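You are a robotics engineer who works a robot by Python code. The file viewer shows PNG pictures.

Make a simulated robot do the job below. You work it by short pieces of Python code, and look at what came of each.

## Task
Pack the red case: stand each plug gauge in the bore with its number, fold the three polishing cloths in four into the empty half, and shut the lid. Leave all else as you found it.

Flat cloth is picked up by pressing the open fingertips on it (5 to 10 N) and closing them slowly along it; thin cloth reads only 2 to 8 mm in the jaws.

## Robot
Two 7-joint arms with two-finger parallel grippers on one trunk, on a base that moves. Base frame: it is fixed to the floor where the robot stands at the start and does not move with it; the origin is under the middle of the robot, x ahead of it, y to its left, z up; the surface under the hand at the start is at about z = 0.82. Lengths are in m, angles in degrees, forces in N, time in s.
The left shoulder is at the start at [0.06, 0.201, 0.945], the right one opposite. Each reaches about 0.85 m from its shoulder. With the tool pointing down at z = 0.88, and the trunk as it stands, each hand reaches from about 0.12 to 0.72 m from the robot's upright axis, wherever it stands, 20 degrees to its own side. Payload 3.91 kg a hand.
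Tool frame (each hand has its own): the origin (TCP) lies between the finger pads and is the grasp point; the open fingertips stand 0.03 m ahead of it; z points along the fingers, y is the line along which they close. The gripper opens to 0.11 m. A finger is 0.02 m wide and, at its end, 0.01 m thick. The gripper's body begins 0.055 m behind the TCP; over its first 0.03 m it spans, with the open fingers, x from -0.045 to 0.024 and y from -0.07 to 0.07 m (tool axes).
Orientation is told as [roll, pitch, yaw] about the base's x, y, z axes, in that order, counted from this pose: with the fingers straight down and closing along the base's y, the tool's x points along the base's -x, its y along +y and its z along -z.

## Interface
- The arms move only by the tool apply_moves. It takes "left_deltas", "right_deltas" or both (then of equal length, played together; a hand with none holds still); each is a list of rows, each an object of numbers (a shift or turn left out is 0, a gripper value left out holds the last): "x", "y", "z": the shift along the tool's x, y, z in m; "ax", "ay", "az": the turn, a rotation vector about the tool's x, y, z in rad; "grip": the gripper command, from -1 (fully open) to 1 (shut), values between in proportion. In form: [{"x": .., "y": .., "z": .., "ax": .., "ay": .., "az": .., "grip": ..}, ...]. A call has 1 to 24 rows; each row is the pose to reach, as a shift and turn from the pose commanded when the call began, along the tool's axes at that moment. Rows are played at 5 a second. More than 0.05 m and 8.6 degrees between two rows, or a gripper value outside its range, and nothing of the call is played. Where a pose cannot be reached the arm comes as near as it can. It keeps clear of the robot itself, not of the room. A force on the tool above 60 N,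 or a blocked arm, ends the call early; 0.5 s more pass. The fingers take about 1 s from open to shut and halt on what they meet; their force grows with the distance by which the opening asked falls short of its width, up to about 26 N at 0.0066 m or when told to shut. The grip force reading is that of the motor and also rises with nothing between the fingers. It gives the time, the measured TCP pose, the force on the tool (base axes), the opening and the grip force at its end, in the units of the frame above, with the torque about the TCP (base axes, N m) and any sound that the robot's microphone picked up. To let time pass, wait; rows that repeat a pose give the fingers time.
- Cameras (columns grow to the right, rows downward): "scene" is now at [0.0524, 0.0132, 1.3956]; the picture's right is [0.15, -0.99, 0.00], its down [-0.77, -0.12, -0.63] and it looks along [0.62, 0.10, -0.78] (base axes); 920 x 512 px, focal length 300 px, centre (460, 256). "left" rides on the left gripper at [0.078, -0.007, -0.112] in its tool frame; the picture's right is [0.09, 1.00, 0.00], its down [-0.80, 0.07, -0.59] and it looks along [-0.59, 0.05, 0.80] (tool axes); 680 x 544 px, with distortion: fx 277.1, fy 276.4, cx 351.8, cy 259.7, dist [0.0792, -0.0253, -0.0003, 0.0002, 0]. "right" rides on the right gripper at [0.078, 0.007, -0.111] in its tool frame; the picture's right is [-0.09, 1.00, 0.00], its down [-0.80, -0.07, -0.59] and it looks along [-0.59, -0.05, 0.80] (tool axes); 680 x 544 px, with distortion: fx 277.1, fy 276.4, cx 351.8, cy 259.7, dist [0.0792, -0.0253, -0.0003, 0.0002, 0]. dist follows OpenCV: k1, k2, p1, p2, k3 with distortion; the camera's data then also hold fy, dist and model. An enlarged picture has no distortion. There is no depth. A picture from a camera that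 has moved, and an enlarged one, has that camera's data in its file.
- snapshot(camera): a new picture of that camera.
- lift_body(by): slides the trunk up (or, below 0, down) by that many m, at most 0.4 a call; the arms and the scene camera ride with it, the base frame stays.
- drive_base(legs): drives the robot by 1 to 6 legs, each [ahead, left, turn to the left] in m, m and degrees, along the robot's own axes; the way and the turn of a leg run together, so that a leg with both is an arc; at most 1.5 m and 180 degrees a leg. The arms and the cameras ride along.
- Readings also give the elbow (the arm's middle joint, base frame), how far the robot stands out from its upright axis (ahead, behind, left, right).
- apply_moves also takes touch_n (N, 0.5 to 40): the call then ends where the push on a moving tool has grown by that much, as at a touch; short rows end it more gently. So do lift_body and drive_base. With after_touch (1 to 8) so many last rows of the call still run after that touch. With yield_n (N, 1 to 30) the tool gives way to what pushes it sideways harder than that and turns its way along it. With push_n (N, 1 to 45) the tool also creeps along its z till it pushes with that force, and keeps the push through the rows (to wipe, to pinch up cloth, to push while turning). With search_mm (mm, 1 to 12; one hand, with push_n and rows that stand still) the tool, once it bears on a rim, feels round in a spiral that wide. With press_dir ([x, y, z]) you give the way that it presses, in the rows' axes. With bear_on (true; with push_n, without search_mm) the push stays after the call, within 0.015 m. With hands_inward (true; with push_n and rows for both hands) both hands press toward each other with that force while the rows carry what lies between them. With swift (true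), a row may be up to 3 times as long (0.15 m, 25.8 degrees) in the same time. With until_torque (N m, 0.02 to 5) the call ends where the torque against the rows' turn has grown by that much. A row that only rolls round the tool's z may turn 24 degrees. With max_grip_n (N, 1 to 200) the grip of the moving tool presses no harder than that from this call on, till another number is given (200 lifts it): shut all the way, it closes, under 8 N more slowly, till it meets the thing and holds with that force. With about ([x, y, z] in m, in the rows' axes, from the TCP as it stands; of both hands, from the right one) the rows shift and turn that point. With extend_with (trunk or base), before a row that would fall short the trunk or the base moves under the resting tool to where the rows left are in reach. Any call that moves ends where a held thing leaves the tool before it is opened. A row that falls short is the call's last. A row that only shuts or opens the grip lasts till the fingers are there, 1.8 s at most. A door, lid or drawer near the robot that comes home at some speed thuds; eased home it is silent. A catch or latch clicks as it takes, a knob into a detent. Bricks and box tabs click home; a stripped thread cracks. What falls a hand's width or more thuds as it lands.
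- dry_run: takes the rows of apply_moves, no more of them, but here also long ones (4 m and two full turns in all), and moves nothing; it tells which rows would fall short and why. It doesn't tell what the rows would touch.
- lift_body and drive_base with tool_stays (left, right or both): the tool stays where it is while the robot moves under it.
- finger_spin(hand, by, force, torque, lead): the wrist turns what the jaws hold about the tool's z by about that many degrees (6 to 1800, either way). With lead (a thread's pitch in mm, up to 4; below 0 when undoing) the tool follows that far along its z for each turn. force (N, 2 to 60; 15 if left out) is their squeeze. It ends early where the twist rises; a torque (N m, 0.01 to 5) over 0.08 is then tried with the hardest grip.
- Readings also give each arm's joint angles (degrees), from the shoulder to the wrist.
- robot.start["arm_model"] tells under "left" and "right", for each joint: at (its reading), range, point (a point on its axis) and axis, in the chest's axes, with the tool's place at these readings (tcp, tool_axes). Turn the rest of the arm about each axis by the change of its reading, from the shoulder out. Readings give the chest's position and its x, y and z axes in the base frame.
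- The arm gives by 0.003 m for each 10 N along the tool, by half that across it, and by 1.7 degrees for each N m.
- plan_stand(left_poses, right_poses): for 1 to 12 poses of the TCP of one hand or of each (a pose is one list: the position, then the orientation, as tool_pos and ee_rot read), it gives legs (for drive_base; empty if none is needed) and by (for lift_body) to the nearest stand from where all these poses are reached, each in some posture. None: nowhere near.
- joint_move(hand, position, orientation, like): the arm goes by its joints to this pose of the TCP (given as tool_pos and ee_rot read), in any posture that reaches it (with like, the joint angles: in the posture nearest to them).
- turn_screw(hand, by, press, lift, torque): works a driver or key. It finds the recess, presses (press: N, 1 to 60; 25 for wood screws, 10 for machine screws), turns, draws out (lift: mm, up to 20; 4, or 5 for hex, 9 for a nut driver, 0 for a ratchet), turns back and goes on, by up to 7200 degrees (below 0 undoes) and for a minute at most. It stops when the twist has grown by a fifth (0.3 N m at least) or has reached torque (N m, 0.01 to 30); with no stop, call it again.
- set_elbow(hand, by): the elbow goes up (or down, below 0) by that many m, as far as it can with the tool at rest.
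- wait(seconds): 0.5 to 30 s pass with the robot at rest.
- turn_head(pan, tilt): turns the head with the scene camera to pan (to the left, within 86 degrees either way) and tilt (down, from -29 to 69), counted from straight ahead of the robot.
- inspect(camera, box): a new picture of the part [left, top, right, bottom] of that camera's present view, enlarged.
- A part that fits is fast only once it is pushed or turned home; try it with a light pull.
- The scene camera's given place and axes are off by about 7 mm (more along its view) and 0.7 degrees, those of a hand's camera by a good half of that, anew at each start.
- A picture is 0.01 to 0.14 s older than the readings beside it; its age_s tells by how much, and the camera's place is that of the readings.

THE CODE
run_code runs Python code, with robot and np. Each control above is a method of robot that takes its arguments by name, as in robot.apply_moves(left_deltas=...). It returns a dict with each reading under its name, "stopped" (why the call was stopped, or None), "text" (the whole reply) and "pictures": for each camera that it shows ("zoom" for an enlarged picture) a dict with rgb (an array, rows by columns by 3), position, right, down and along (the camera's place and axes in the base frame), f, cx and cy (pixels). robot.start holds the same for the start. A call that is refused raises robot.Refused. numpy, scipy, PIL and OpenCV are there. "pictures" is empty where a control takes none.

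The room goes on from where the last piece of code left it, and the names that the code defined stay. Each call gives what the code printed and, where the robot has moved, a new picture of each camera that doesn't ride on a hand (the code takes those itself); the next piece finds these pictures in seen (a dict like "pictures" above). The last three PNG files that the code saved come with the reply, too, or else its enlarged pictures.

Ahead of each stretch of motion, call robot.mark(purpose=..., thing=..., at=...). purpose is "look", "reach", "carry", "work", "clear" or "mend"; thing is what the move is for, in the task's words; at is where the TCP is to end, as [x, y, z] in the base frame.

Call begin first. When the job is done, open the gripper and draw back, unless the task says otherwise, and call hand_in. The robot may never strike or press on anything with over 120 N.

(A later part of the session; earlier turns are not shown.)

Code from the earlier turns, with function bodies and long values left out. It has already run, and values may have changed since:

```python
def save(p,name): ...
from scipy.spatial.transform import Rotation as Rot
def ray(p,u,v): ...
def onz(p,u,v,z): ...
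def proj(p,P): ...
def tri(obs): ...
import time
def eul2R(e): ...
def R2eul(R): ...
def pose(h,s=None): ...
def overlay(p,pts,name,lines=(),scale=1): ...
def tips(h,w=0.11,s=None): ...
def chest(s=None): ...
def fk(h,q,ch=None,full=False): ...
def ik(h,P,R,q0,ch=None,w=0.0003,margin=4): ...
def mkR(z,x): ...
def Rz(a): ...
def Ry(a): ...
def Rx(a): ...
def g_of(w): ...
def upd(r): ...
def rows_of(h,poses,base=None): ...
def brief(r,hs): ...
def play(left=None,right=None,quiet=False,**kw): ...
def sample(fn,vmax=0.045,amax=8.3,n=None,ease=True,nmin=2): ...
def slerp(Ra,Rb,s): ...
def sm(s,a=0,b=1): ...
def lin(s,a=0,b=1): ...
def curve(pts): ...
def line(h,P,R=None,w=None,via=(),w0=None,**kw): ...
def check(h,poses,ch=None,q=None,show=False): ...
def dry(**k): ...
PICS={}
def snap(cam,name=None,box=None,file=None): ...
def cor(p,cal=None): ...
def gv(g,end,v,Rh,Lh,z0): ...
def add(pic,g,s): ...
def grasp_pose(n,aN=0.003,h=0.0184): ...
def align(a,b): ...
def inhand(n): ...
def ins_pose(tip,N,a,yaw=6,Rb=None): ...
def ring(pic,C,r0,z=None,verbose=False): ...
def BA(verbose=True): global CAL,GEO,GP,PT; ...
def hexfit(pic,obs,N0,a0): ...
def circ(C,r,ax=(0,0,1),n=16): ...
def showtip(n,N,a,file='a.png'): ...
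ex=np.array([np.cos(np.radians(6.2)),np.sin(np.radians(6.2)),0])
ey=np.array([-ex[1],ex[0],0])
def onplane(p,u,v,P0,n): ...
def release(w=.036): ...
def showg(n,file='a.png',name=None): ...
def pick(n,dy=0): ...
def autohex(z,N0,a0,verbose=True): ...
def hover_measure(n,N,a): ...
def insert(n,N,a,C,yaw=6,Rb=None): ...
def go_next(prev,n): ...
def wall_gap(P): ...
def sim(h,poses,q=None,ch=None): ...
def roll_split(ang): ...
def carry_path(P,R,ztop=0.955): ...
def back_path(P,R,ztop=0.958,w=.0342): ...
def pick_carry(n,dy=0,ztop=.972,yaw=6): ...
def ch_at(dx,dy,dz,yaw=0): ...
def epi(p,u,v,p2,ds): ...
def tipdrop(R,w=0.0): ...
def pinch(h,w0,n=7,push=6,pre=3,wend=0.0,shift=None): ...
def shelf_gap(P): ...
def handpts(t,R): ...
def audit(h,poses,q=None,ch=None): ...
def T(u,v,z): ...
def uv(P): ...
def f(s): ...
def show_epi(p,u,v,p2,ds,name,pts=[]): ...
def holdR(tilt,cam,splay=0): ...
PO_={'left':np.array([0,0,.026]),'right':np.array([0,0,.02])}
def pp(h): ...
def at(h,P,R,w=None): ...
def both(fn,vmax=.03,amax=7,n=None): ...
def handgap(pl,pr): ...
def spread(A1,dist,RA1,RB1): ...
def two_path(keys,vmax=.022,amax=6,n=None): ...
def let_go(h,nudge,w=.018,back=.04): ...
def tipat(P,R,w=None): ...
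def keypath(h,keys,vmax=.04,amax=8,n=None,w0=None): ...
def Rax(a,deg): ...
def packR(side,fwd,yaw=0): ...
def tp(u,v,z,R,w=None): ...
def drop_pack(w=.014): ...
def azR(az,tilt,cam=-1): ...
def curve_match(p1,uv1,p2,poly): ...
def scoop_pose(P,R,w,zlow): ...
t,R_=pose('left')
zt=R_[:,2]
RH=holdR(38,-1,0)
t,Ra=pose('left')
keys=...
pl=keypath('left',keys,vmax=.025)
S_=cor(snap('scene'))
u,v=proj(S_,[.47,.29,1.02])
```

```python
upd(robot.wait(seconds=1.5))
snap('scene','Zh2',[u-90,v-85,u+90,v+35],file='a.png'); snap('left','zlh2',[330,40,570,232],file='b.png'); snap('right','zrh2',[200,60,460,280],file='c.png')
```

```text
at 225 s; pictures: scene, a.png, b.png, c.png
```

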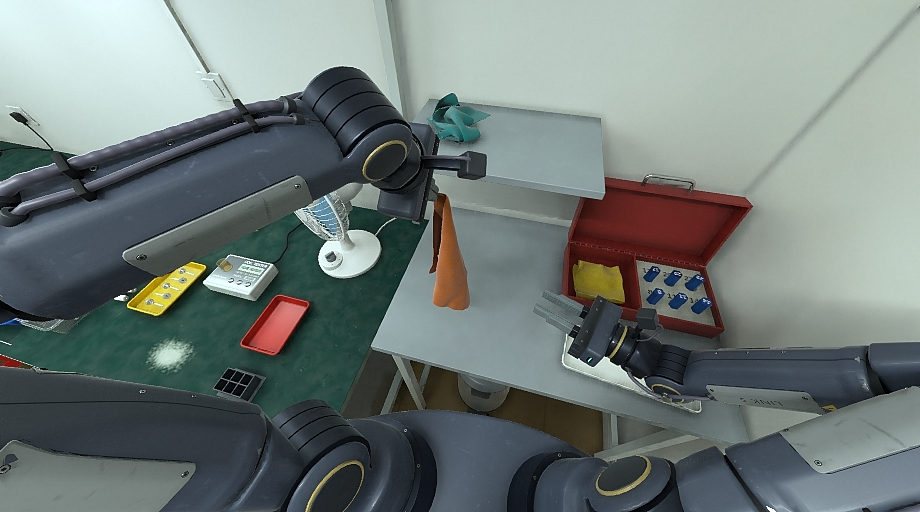

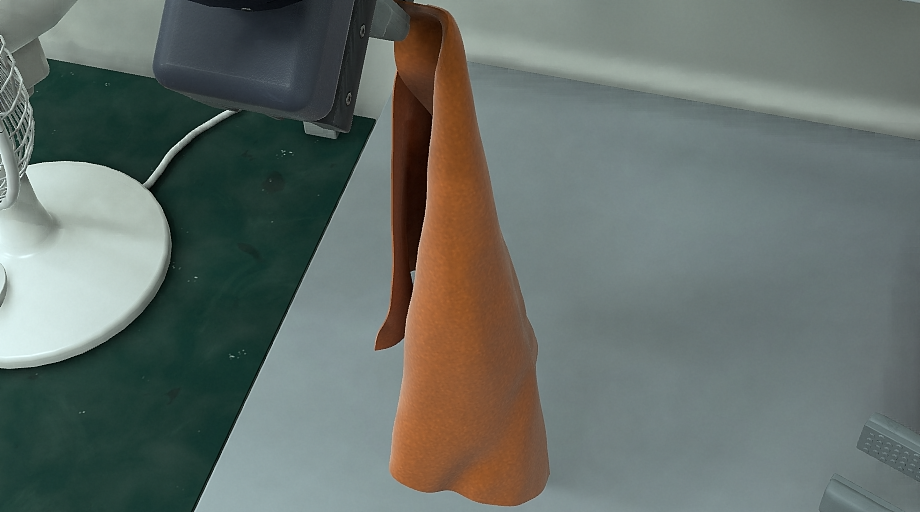

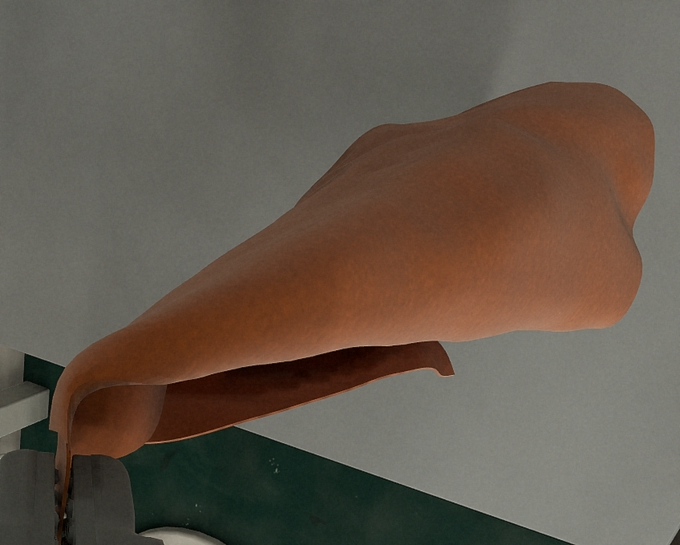

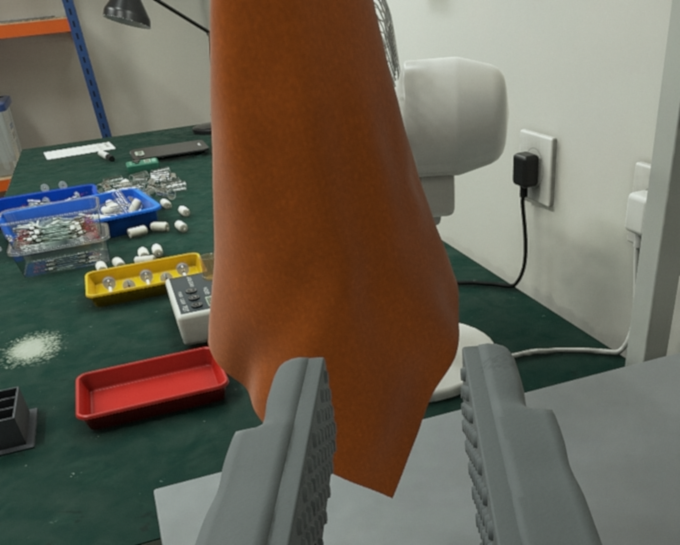

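```python
t,Ra=pose('left')
w=np.r_[.5,np.ones(10),.7,.35]; ang=np.cumsum(w)/w.sum()*190
pl=[(t,Ra@Rz(a_)) for a_ in ang]; audit('left',pl); dry(left=pl)
robot.mark(purpose='work',thing='orange polishing cloth',at=t.tolist())
r=play(left=pl)
```

```text
left n 13 err 0.0000 0.0 shelf arm 0.327 hand 0.162 body z 1.263 step 16 end q [-32.  -5.   5. 107. -39.  59. -61.] elbow [0.05 0.44 1.43] wrist [0.32 0.3  1.43]
dry: left hand would fall short: row 12, 13 (row 12: the arm would meet the robot's body; short by 0.0 m and 76.0 degrees; another posture of the arm reaches the last pose; with extend_with the robot looks for a place from which the rows are in reach)
t=227.9 stop=None
  left p=[0.4514, 0.3101, 1.2679] e=[37.8, 6.6, -92.0] F=[0.9, 0.0, -0.1] w=0.0017 gf=26.3 q=[-31, -5, 7, 107, -39, 60, -60]
  left joints allow a turn about the tool's z of: [110.0, -230.0]
at 228 s; pictures: scene
```

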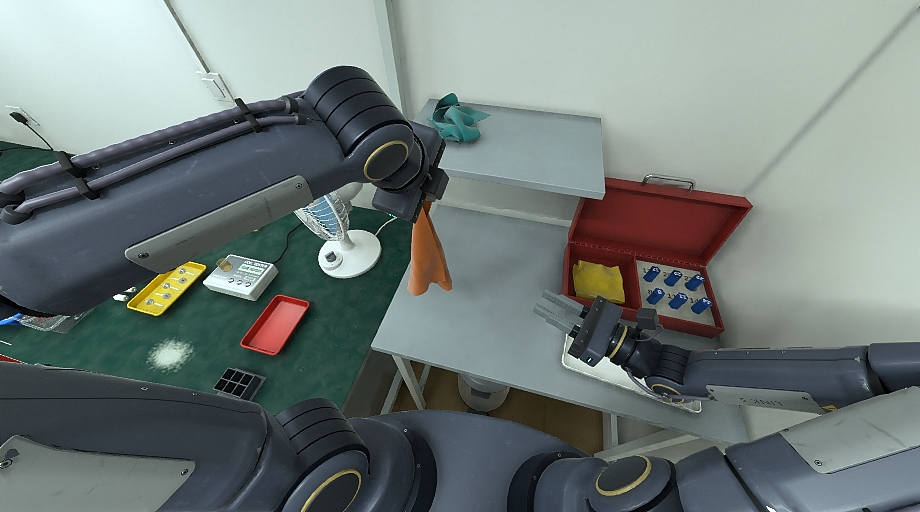

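```python
snap('scene','Zh2',[u-90,v-85,u+90,v+45],file='a.png'); snap('left','Lh2',file='b.png'); snap('right','zrh2',[200,60,460,280],file='c.png')
```

```text
at 230 s; pictures: a.png, b.png, c.png
```

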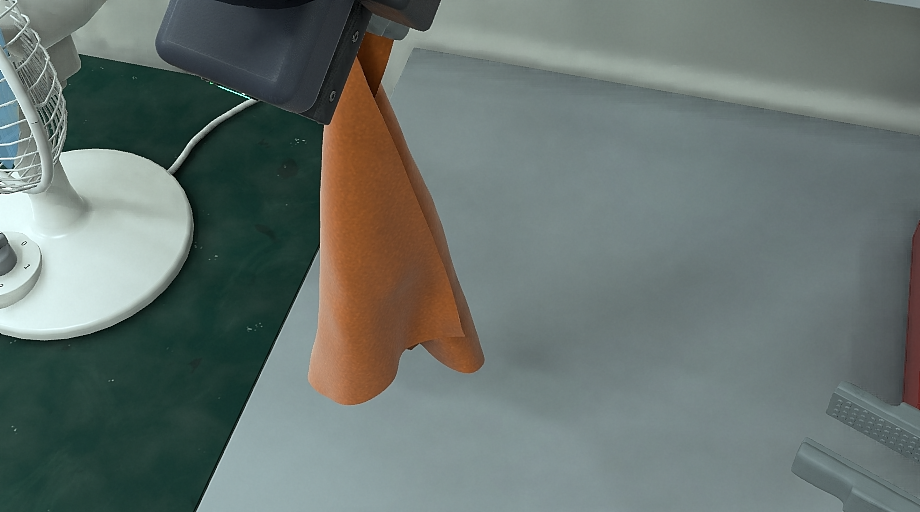

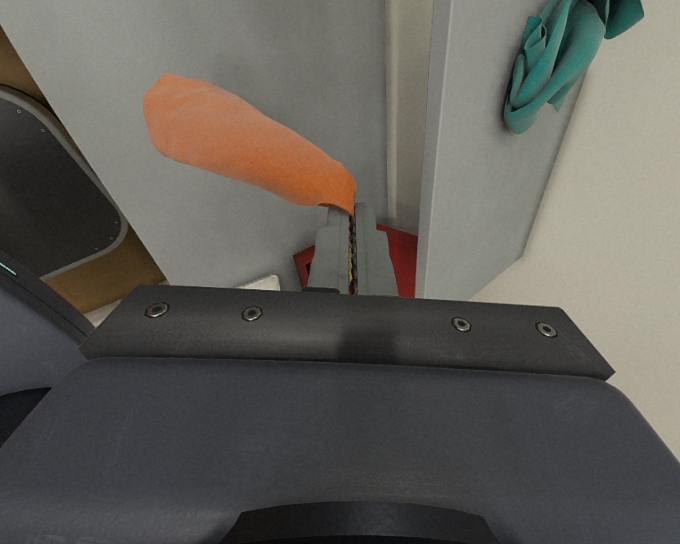

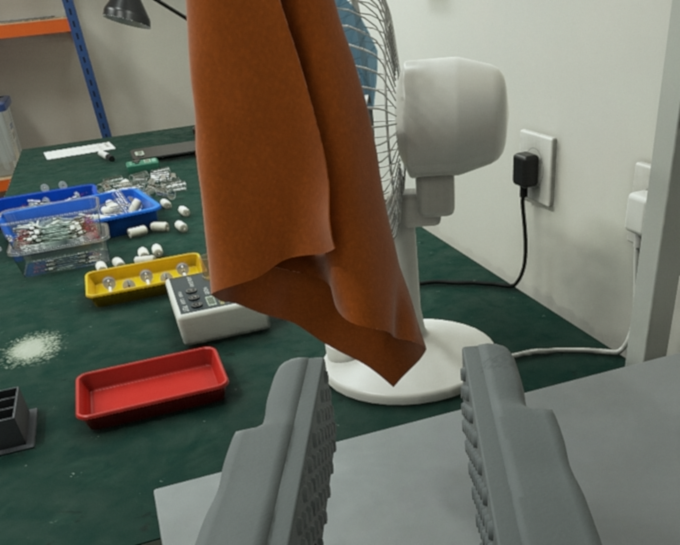

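```python
def cmask(p,col):
    im=np.asarray(p['rgb']).astype(float); R_,G_,B_=im[...,0],im[...,1],im[...,2]
    if col=='orange': return (R_>1.35*G_)&(G_>1.25*B_)&(R_>50)
    if col=='teal': return (G_>1.35*R_)&(B_>1.3*R_)&(B_>.8*G_)&(G_>25)
def sway(cam,box,col,n=5,dt=.2):
    o=[]
    for i in range(n):
        m=cmask(snap(cam,None,box),col); ys,xs=np.nonzero(m); o.append((round(xs.mean(),1),round(ys.mean(),1))); time.sleep(dt)
    print(o)
upd(robot.wait(seconds=3))
sway('scene',[u-90,v-85,u+90,v+45],'orange')
snap('scene','Zh2',[u-70,v-55,u+70,v+45],file='a.png'); snap('left','Lh2',file='b.png'); snap('right','zrh2',[220,60,440,240],file='c.png')
```

```text
[(np.float64(380.5), np.float64(249.1)), (np.float64(380.5), np.float64(249.0)), (np.float64(380.5), np.float64(249.1)), (np.float64(380.5), np.float64(249.1)), (np.float64(380.5), np.float64(249.0))]
at 235 s; pictures: scene, a.png, b.png, c.png
```

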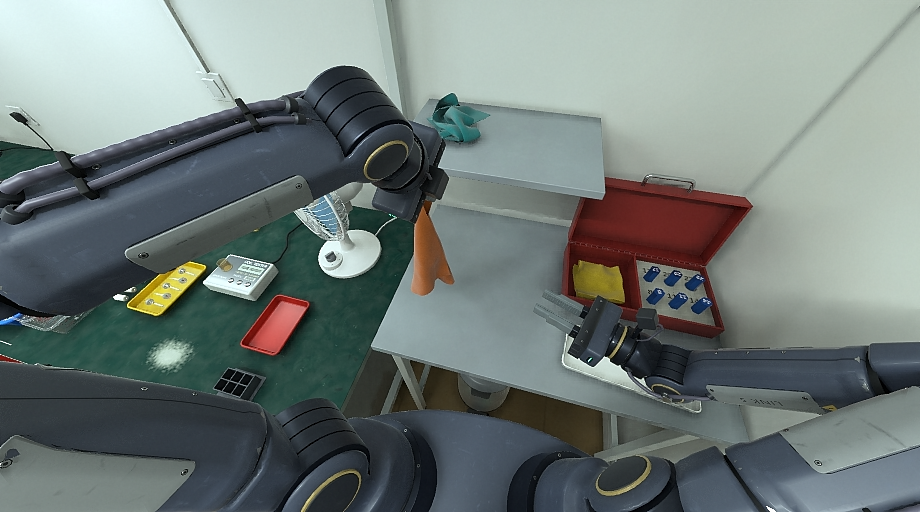

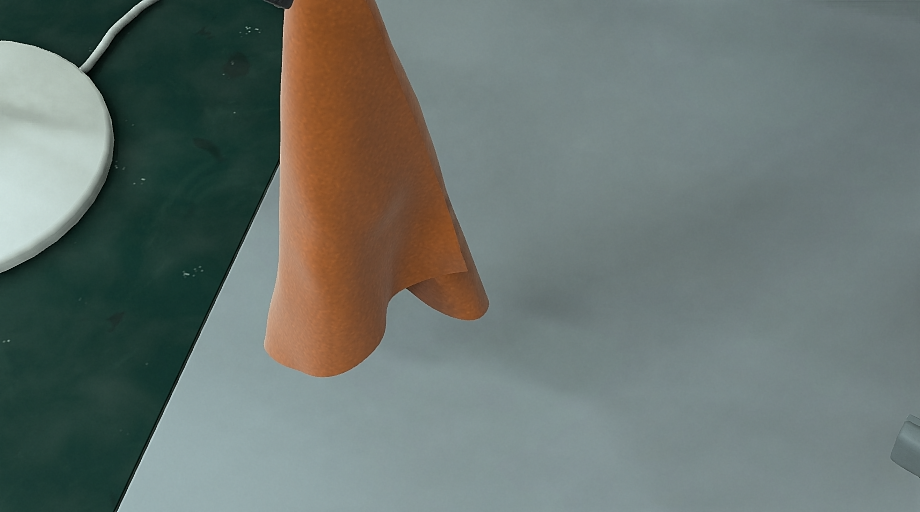

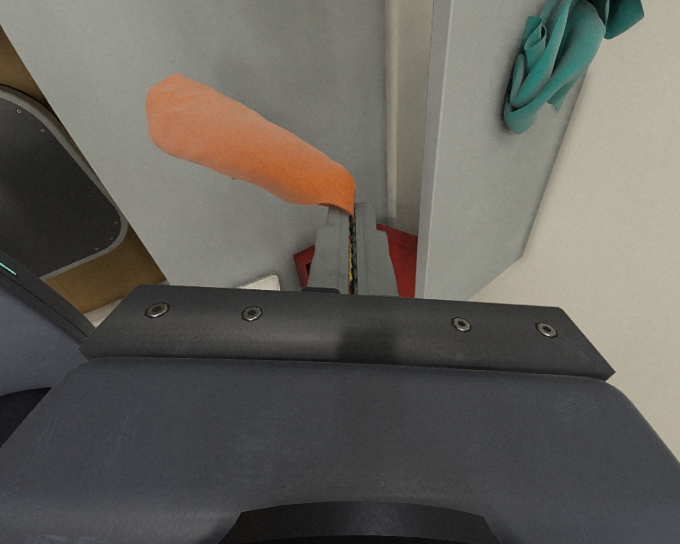

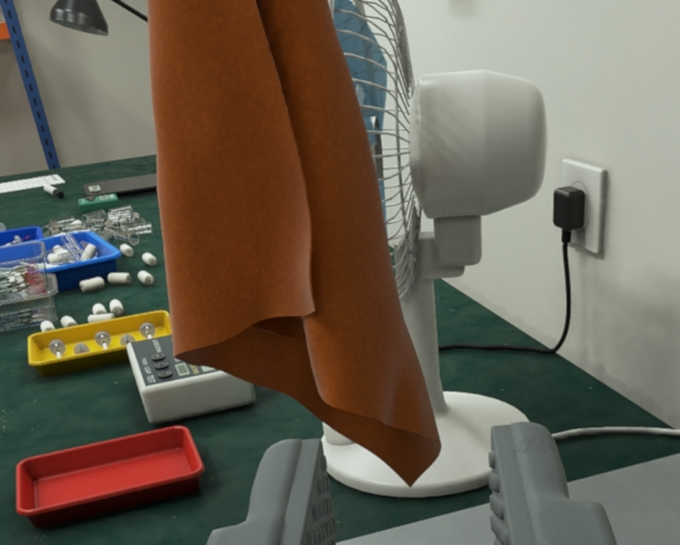

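```python
Zh2=cor(PICS['Zh2']); zrh2=cor(PICS['zrh2']); Lh2=cor(PICS['Lh2'])
Bp,e=tri([(Zh2,468,271),(zrh2,314,313)]); print('B',Bp,e,np.linalg.norm(Bp-pp('left')),proj(Lh2,Bp))
edge=[(468,271),(440,276),(408,288),(390,300),(386,330),(370,358),(340,375),(300,372),(268,352)]
for q in[(295,316),(275,317),(245,328),(210,345),(176,357)]: print(q,curve_match(zrh2,q,Zh2,edge))
for q in[(311,280),(311,230),(298,150)]: print('up',q,curve_match(zrh2,q,Zh2,[(468,271),(455,225),(443,180),(425,125),(400,60)]))
e2=[(408,288),(425,305),(445,315),(470,321),(485,316),(489,303)]
for q in[(328,405),(360,415),(385,422),(420,436)]: print('inner',q,curve_match(zrh2,q,Zh2,e2))
print(pp('left'))
```

```text
B [0.468  0.2861 1.0341] [array([-0.3,  1.1]), array([ 0.9, -0.8])] 0.21710677375822143 [229.9411 178.9979]
(295, 316) (array([0.462 , 0.3008, 1.0293]), np.float64(0.1))
(275, 317) (array([0.4549, 0.3088, 1.0276]), np.float64(0.2))
(245, 328) (array([0.4427, 0.3116, 1.0243]), np.float64(0.4))
(210, 345) (array([0.4279, 0.3115, 1.0199]), np.float64(0.5))
(176, 357) (array([0.4127, 0.3399, 1.0079]), np.float64(0.8))
up (311, 280) (array([0.4685, 0.288 , 1.0452]), np.float64(0.3))
up (311, 230) (array([0.4716, 0.2926, 1.0611]), np.float64(0.5))
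up (298, 150) (array([0.4713, 0.2957, 1.0865]), np.float64(0.5))
inner (328, 405) (array([0.4685, 0.2894, 0.996 ]), np.float64(0.1))
inner (360, 415) (array([0.4798, 0.2829, 0.9922]), np.float64(0.2))
inner (385, 422) (array([0.4902, 0.2856, 0.9861]), np.float64(7.1))
inner (420, 436) (array([0.5054, 0.29  , 0.975 ]), np.float64(22.4))
[0.4657 0.3119 1.2496]
at 235 s; pictures: none, as the robot has not moved
```

```python
def sideR(az,up=0):
    zd=np.array([np.cos(np.radians(az))*np.cos(np.radians(up)),np.sin(np.radians(az))*np.cos(np.radians(up)),np.sin(np.radians(up))]); return mkR(zd,[0,0,1])
def okdry(**k):
    n=max(len(v) for v in k.values()); r=robot.dry_run(**{h+'_deltas':rows_of(h,(list(v)+[v[-1]]*(n-len(v)))[:24]) for h,v in k.items()})
    if 'every row is in reach' not in r['text']: print('DRY:',r['text'][:600]); return False
    return True
az=118; RB=sideR(az,8); zd=RB[:,2]; nd=RB[:,1]*np.sign(RB[0,1])
PB=Bp-zd*.010+[0,0,.012]-nd*.007
pr=line('right',PB-zd*.04,RB,w=.026,via=[PB-zd*.09]); audit('right',pr); assert okdry(right=pr)
robot.mark(purpose='reach',thing='orange polishing cloth',at=PB.tolist())
r=play(right=pr)
snap('right','zrh3',[270,130,450,274],file='a.png'); snap('scene','Zh3',[u-30,v-40,u+50,v+20],file='b.png'); snap('left','zlh3',[140,110,320,254],file='c.png')
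```

```text
right n 7 err 0.0000 0.0 shelf arm 0.086 hand 0.108 body z 0.974 step 9 end q [16. 63. 24. 96. 56. 70. 36.] elbow [ 0.49 -0.14  1.23] wrist [0.58 0.06 1.01]
t=237.2 stop=None
  right p=[0.4857, 0.2383, 1.0389] e=[-179.5, 82.2, 118.3] F=[-1.9, 1.1, -4.6] w=0.0281 gf=0.0 q=[17, 63, 25, 97, 56, 69, 37]
  right joints allow a turn about the tool's z of: [140.0, -280.0]
at 237 s; pictures: scene, a.png, b.png, c.png
```

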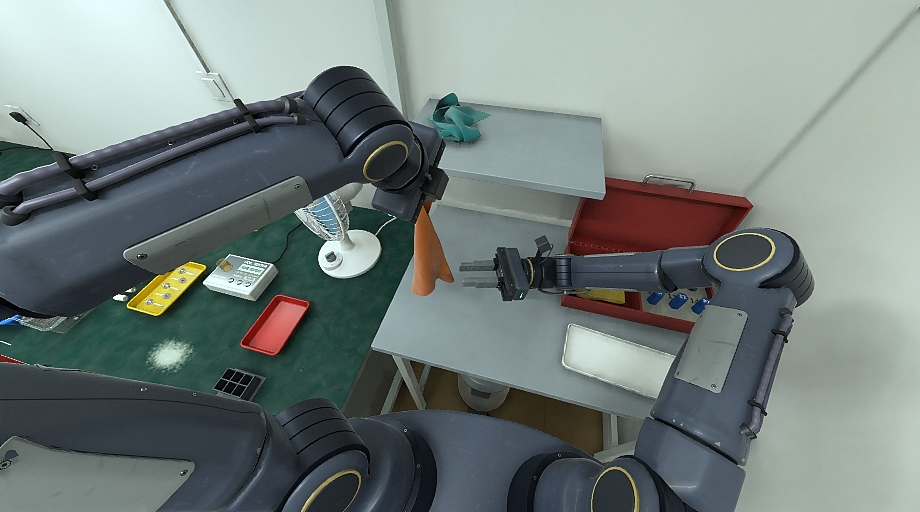

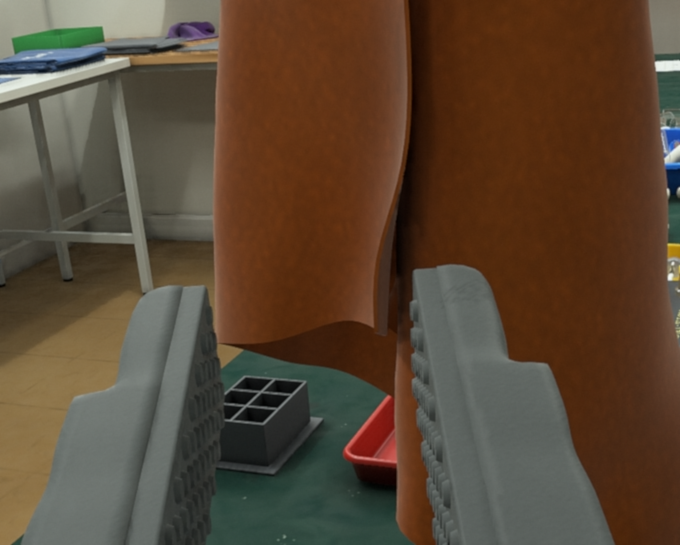

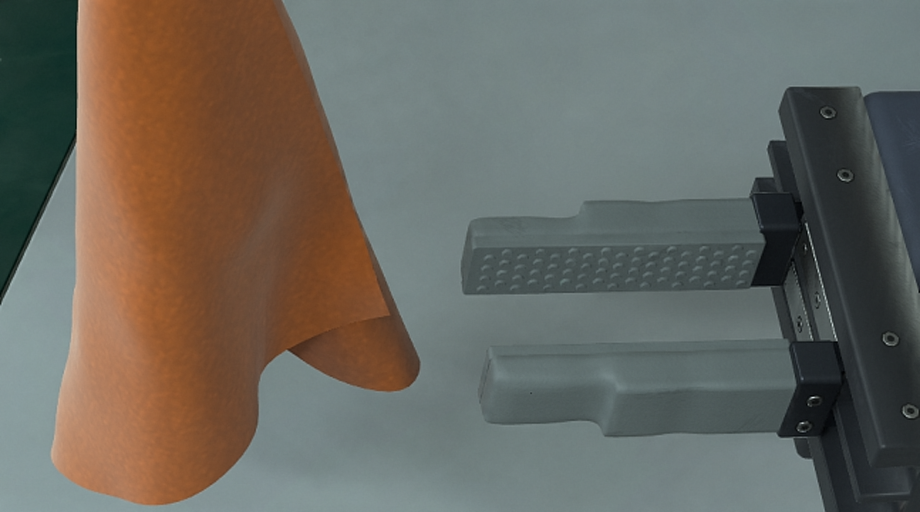

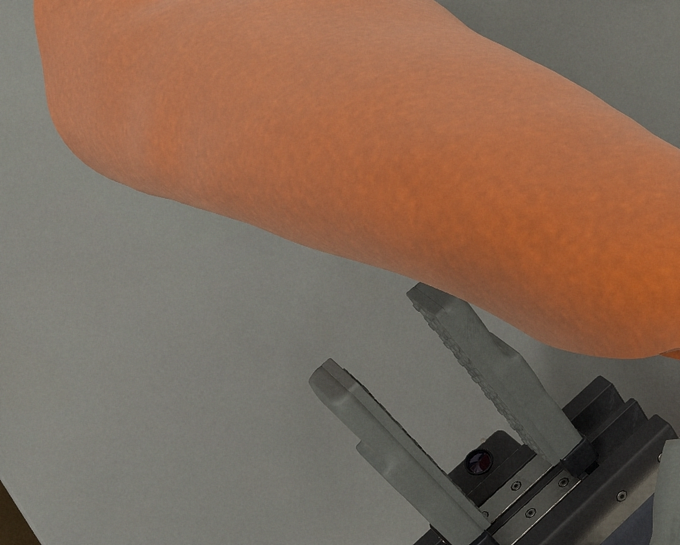

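```python
Bp,e=tri([(cor(PICS['zrh3']),375,333),(cor(PICS['Zh3']),391,316)]); print(Bp,e)
PB=Bp-zd*.014+[0,0,.011]-nd*.006
r=play(right=line('right',PB,RB,n=6))
snap('right','zrh4',[270,130,450,274],file='a.png'); snap('scene','Zh4',[u-30,v-40,u+50,v+20],file='b.png')
```

```text
[0.4709 0.2867 1.0348] [array([-0. ,  0.3]), array([-0.2,  0.1])]
t=238.8 stop=None
  right p=[0.4718, 0.2721, 1.0433] e=[-179.4, 82.2, 118.4] F=[-1.5, 1.3, -4.6] w=0.0281 gf=0.1 q=[14, 65, 27, 97, 58, 65, 36]
  right joints allow a turn about the tool's z of: [140.0, -280.0]
at 239 s; pictures: scene, a.png, b.png
```

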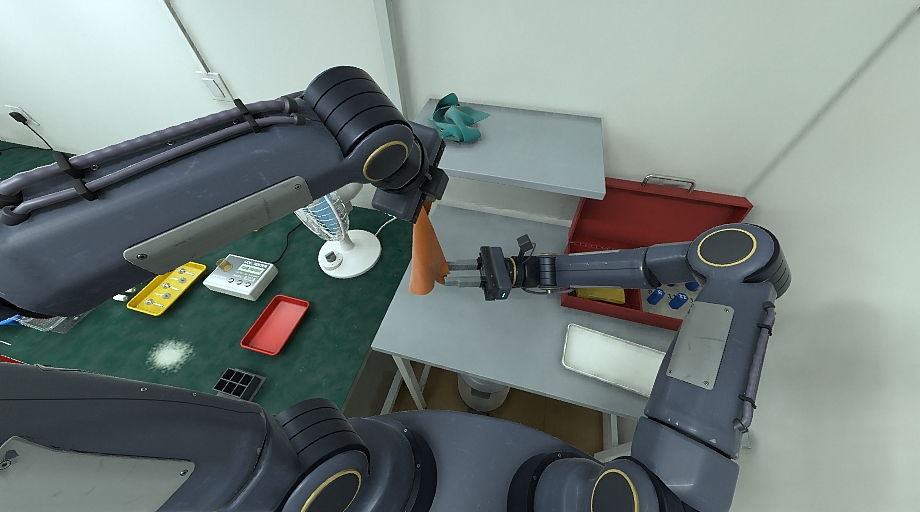

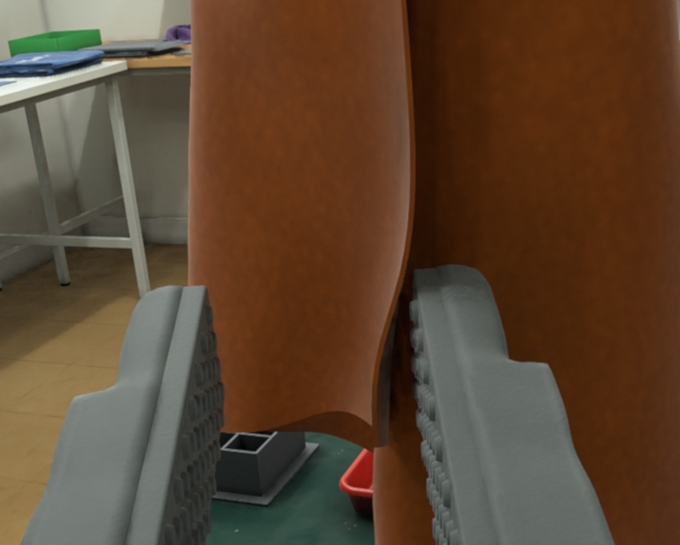

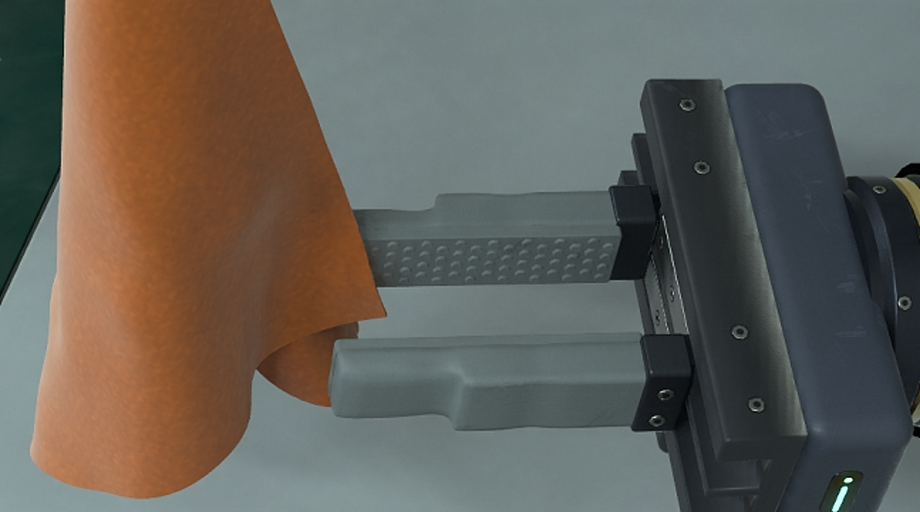

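```python
t,R_=pose('right'); t1=t+zd*.005
r=play(right=[(t1,R_,.028),(t1+nd*.004,R_,.016),(t1+nd*.006,R_,0.0),(t1+nd*.006,R_,0.0),(t1+nd*.006,R_,0.0)])
snap('right',None,[270,130,450,274],file='a.png'); snap('scene',None,[u-30,v-40,u+50,v+20],file='b.png')
print(np.linalg.norm(pp('left')-pp('right')))
```

```text
t=240.4 stop=None
  right p=[0.4749, 0.279, 1.0447] e=[177.8, 82.3, 115.9] F=[-1.9, 1.2, -4.8] w=0.0018 gf=26.0 q=[13, 65, 27, 96, 58, 65, 36]
  right joints allow a turn about the tool's z of: [140.0, -280.0]
0.20290595188786453
at 241 s; pictures: scene, a.png, b.png
```

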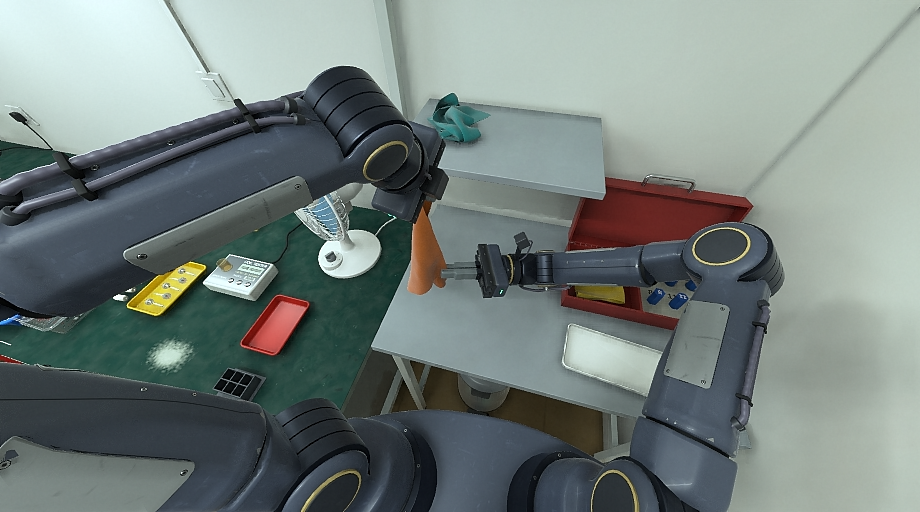

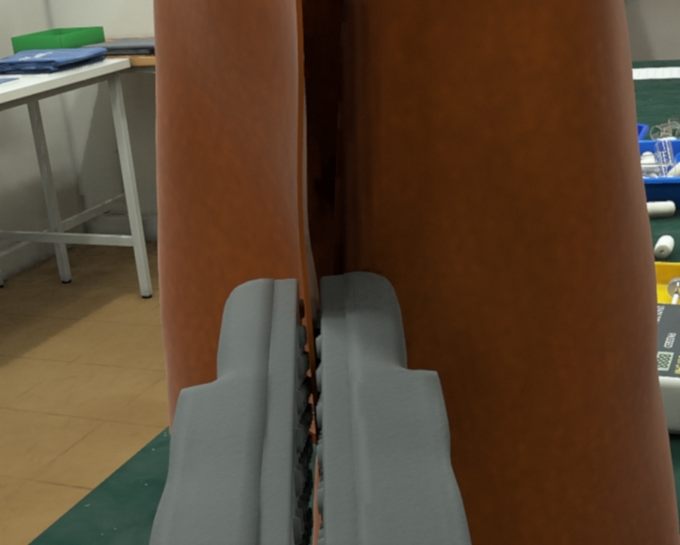

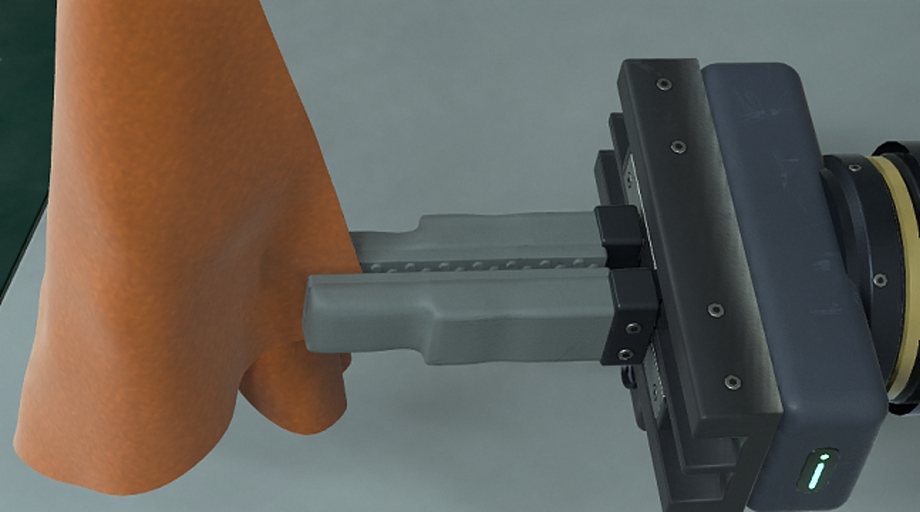

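```python
PO_['right']=np.array([0,0,.021])
def spread2(A1,dist,RA1,RB1,roll=0,n1=10):
    A0,B0=pp('left'),pp('right'); tA,RA0=pose('left'); RB0=pose('right')[1]
    d0=B0-A0; L0=np.linalg.norm(d0); d0/=L0; rv=Rot.from_matrix(align(d0,-ey)).as_rotvec()
    def dv(s): return Rot.from_rotvec(rv*s).apply(d0)*(L0+(dist-L0)*s-.006*np.sin(np.pi*s))
    s1=.42 if roll else 0; ph1=None; RAm=RA0@Rz(roll)
    if roll:
        w=np.r_[.5,np.ones(n1-2),.7]; cs=np.cumsum(w)/w.sum()
        ph1=([(tA,RA0@Rz(roll*c)) for c in cs],[at('right',A0+dv(s1*c),slerp(RB0,RB1,s1*c)) for c in cs])
    def f(s):
        A=A0+(A1-A0)*s; q=s1+(1-s1)*s
        return at('left',A,slerp(RAm,RA1,s)),at('right',A+dv(q),slerp(RB0,RB1,q))
    return ph1,both(f)
ph1,ph2=spread2(T(.075,.09,1.11),.218,holdR(6,-1,12),holdR(6,1,12),roll=-170)
o1=audit('left',ph1[0]);o2=audit('right',ph1[1]); audit('left',ph2[0],o1[-1][0]);audit('right',ph2[1],o2[-1][0]); print(handgap(*ph1),handgap(*ph2))
print(okdry(left=ph1[0],right=ph1[1]))
```

```text
left n 10 err 0.0000 0.0 shelf arm 0.326 hand 0.162 body z 1.265 step 18 end q [-23.  -5.  14. 107. -38.  59. 109.] elbow [0.05 0.44 1.43] wrist [0.33 0.3  1.43]
right n 10 err 0.0000 0.0 shelf arm 0.051 hand 0.061 body z 0.989 step 4 end q [  8.  26.  15. 109.  43.  57.  64.] elbow [ 0.35 -0.17  1.39] wrist [ 0.54 -0.01  1.2 ]
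left n 9 err 0.0000 0.0 shelf arm 0.208 hand 0.137 body z 1.169 step 4 end q [ -9.   3.  -2. 109.  -9.  64.  94.] elbow [0.09 0.43 1.43] wrist [0.39 0.42 1.33]
right n 9 err 0.0000 0.0 shelf arm 0.074 hand 0.071 body z 1.093 step 12 end q [-29.  13.   7. 110. -15.  57. 139.] elbow [ 0.26 -0.14  1.44] wrist [0.42 0.11 1.33]
0.1545250041158186 0.061145103937795764
True
at 242 s; pictures: scene
```

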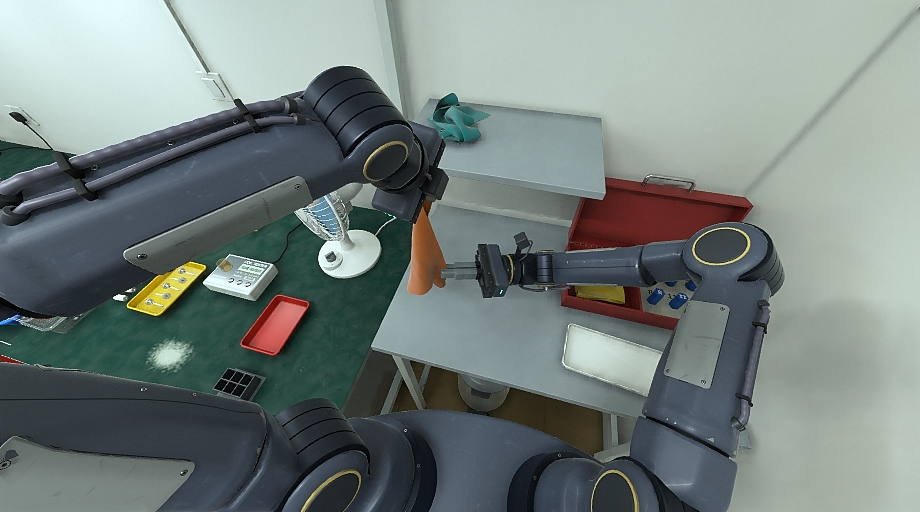

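```python
robot.mark(purpose='work',thing='orange polishing cloth',at=ph2[1][-1][0].tolist())
r=play(left=ph1[0],right=ph1[1],quiet=True); assert r['stopped'] is None and okdry(left=ph2[0],right=ph2[1])
r=play(left=ph2[0],right=ph2[1])
```

```text
t=247.4 stop=None
  left p=[0.4131, 0.3784, 1.1327] e=[-6.2, 11.9, 94.8] F=[0.5, 0.0, 0.4] w=0.0017 gf=26.0 q=[-8, 3, 0, 110, -9, 64, 94]
  right p=[0.4379, 0.1524, 1.1302] e=[5.9, 12.0, -82.6] F=[0.0, -0.5, -0.6] w=0.0018 gf=25.9 q=[-30, 13, 6, 110, -15, 57, 138]
  left joints allow a turn about the tool's z of: [260.0, -80.0] | right joints allow a turn about the tool's z of: [40.0, -360.0]
at 248 s; pictures: scene
```

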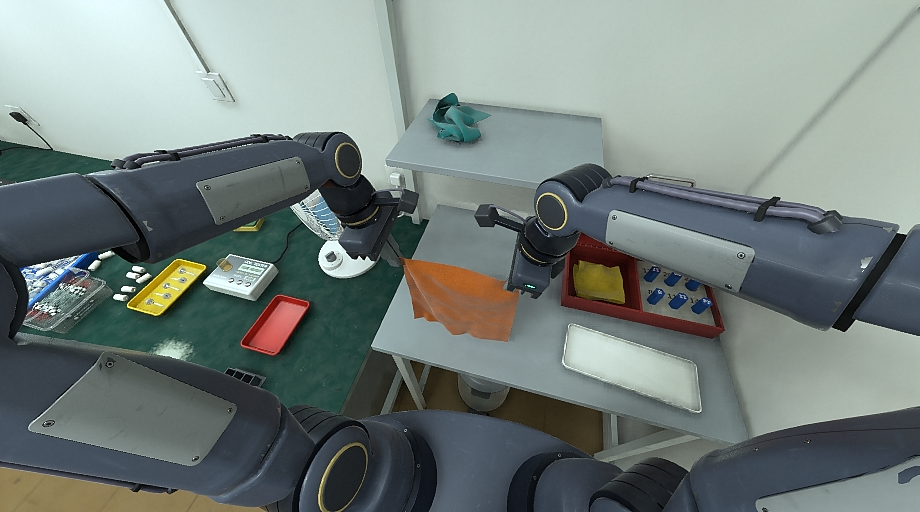

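```python
S_=cor(snap('scene')); u,v=proj(S_,T(.075,.2,1.0)); snap('scene','Zs1',[u-110,v-70,u+110,v+70],file='a.png'); snap('left','Ls1',file='b.png'); snap('right','Rs1',file='c.png')
```

```text
at 249 s; pictures: a.png, b.png, c.png
```

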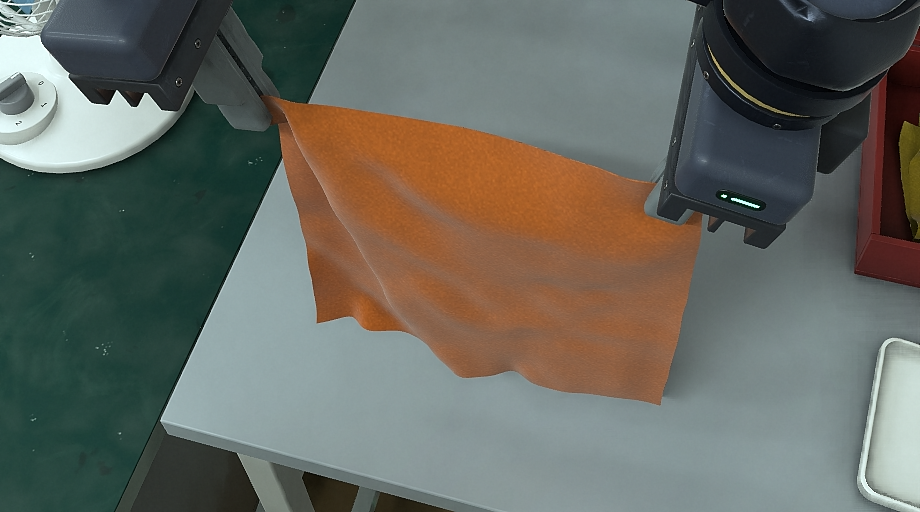

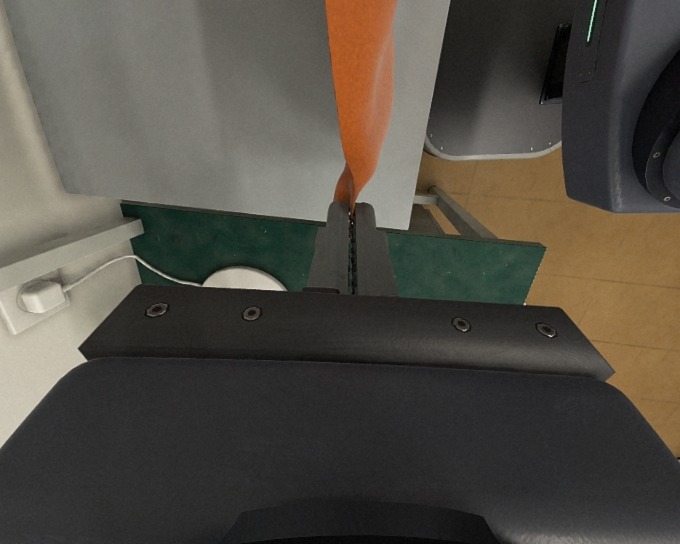

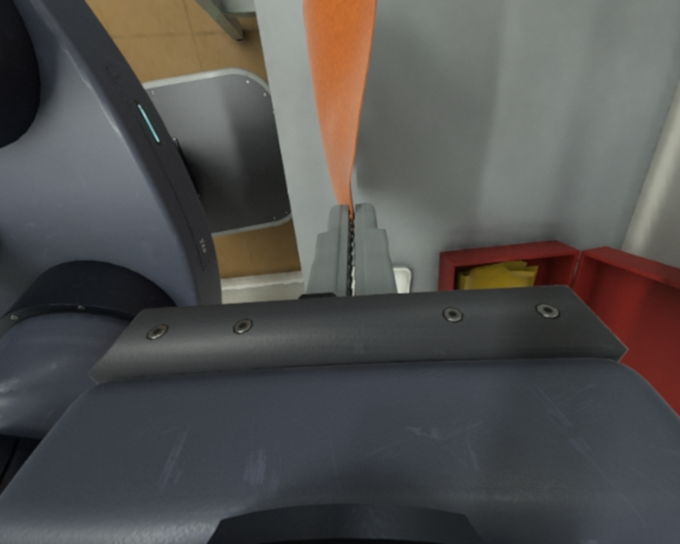

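```python
Zs1=cor(PICS['Zs1'])
for nm,q in(('D',(317,323)),('C',(661,404)),('mid',(462,377)),('topL',(262,97)),('top1',(350,109)),('top2',(465,127)),('top3',(560,155)),('top4',(630,178)),('topR',(655,182))):
    print(nm,[np.round(uv(onplane(Zs1,*q,T(u_,0,0),ex)),3) for u_ in(.075,.09)])
print(uv(pp('left')),uv(pp('right')))
uu,vv=proj(S_,pp('left')); snap('scene',None,[uu-20,vv-12,uu+25,vv+18],file='a.png'); snap('left',None,[300,140,410,240],file='b.png'); snap('right',None,[300,140,410,240],file='c.png')
```

```text
D [array([0.075, 0.092, 0.865]), array([0.09 , 0.082, 0.831])]
C [array([0.075, 0.332, 0.87 ]), array([0.09 , 0.333, 0.836])]
mid [array([0.075, 0.196, 0.835]), array([0.09 , 0.191, 0.799])]
topL [array([0.075, 0.096, 1.119]), array([0.09 , 0.086, 1.097])]
top1 [array([0.075, 0.144, 1.124]), array([0.09 , 0.137, 1.103])]
top2 [array([0.075, 0.204, 1.129]), array([0.09 , 0.199, 1.108])]
top3 [array([0.075, 0.252, 1.123]), array([0.09 , 0.249, 1.101])]
top4 [array([0.075, 0.287, 1.116]), array([0.09 , 0.286, 1.094])]
topR [array([0.075, 0.299, 1.117]), array([0.09 , 0.299, 1.095])]
[0.0747 0.0897 1.1103] [0.0747 0.3079 1.1098]
at 249 s; pictures: a.png, b.png, c.png
```

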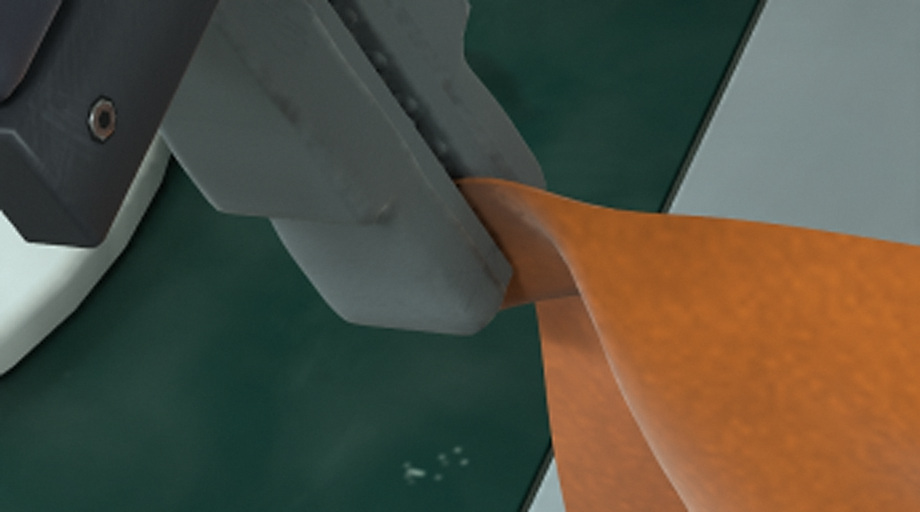

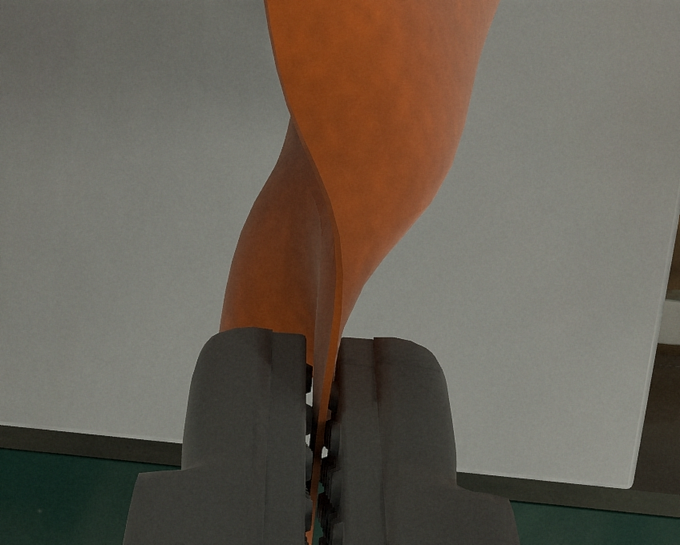

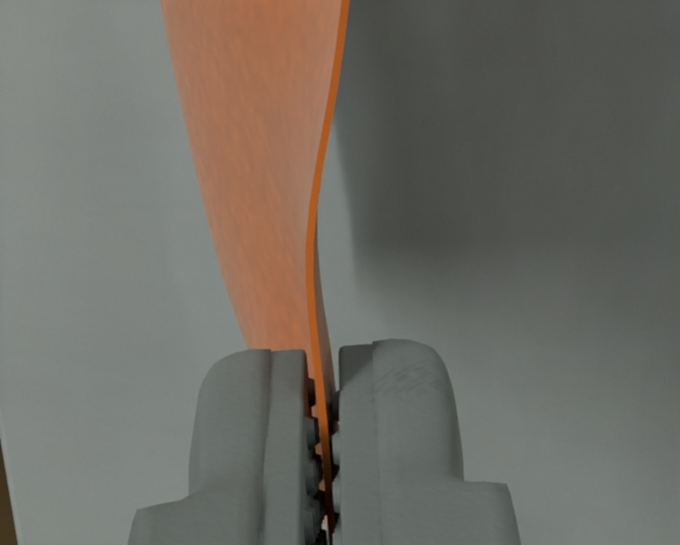

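```python
k0=dict(vL=.082,vR=.313,spL=-6,spR=16)
keys=[dict(k0,u=.062,zL=1.09,zR=1.083,tilt=6),dict(k0,u=.09,zL=1.055,zR=1.048,tilt=12),dict(k0,u=.18,zL=.99,zR=.983,tilt=24),dict(k0,u=.295,zL=.945,zR=.938,tilt=30)]
pl,pr=two_path(keys,vmax=.02)
audit('left',pl);audit('right',pr);print('gap',handgap(pl,pr)); assert okdry(left=pl,right=pr)
assert handgap(pl,pr)>.02 and min(shelf_gap(p) for p_ in pl+pr for p in handpts(np.array(p_[0]),p_[1]))>.02
robot.mark(purpose='work',thing='orange polishing cloth',at=pr[-1][0].tolist())
r=play(left=pl,right=pr)
u,v=proj(S_,T(.2,.2,.85)); snap('scene','Zs2',[u-100,v-60,u+100,v+60],file='a.png'); snap('left','Ls2',file='b.png'); snap('right','Rs2',file='c.png')
```

```text
left n 19 err 0.0000 0.0 shelf arm 0.041 hand 0.053 body z 0.975 step 7 end q [-13.  43.  -9.  97. -59.  21. 141.] elbow [0.31 0.4  1.36] wrist [0.52 0.37 1.14]
right n 19 err 0.0000 0.0 shelf arm 0.042 hand 0.062 body z 0.956 step 5 end q [-21.  46. -10. 100. -39.   7. 139.] elbow [ 0.4  -0.03  1.36] wrist [0.56 0.1  1.13]
gap 0.04220496944045393
t=254.2 stop=None
  left p=[0.6234, 0.4001, 0.9637] e=[-29.8, -5.2, 99.1] F=[0.9, -0.4, 0.3] w=0.0017 gf=26.0 q=[-14, 42, -10, 98, -58, 21, 140]
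  right p=[0.6499, 0.1692, 0.9564] e=[31.1, 13.7, -75.7] F=[-0.2, 0.3, 0.0] w=0.0018 gf=26.2 q=[-22, 46, -11, 101, -36, 7, 137]
  left joints allow a turn about the tool's z of: [320.0, -140.0] | right joints allow a turn about the tool's z of: [130.0, -340.0]
at 254 s; pictures: scene, a.png, b.png, c.png
```

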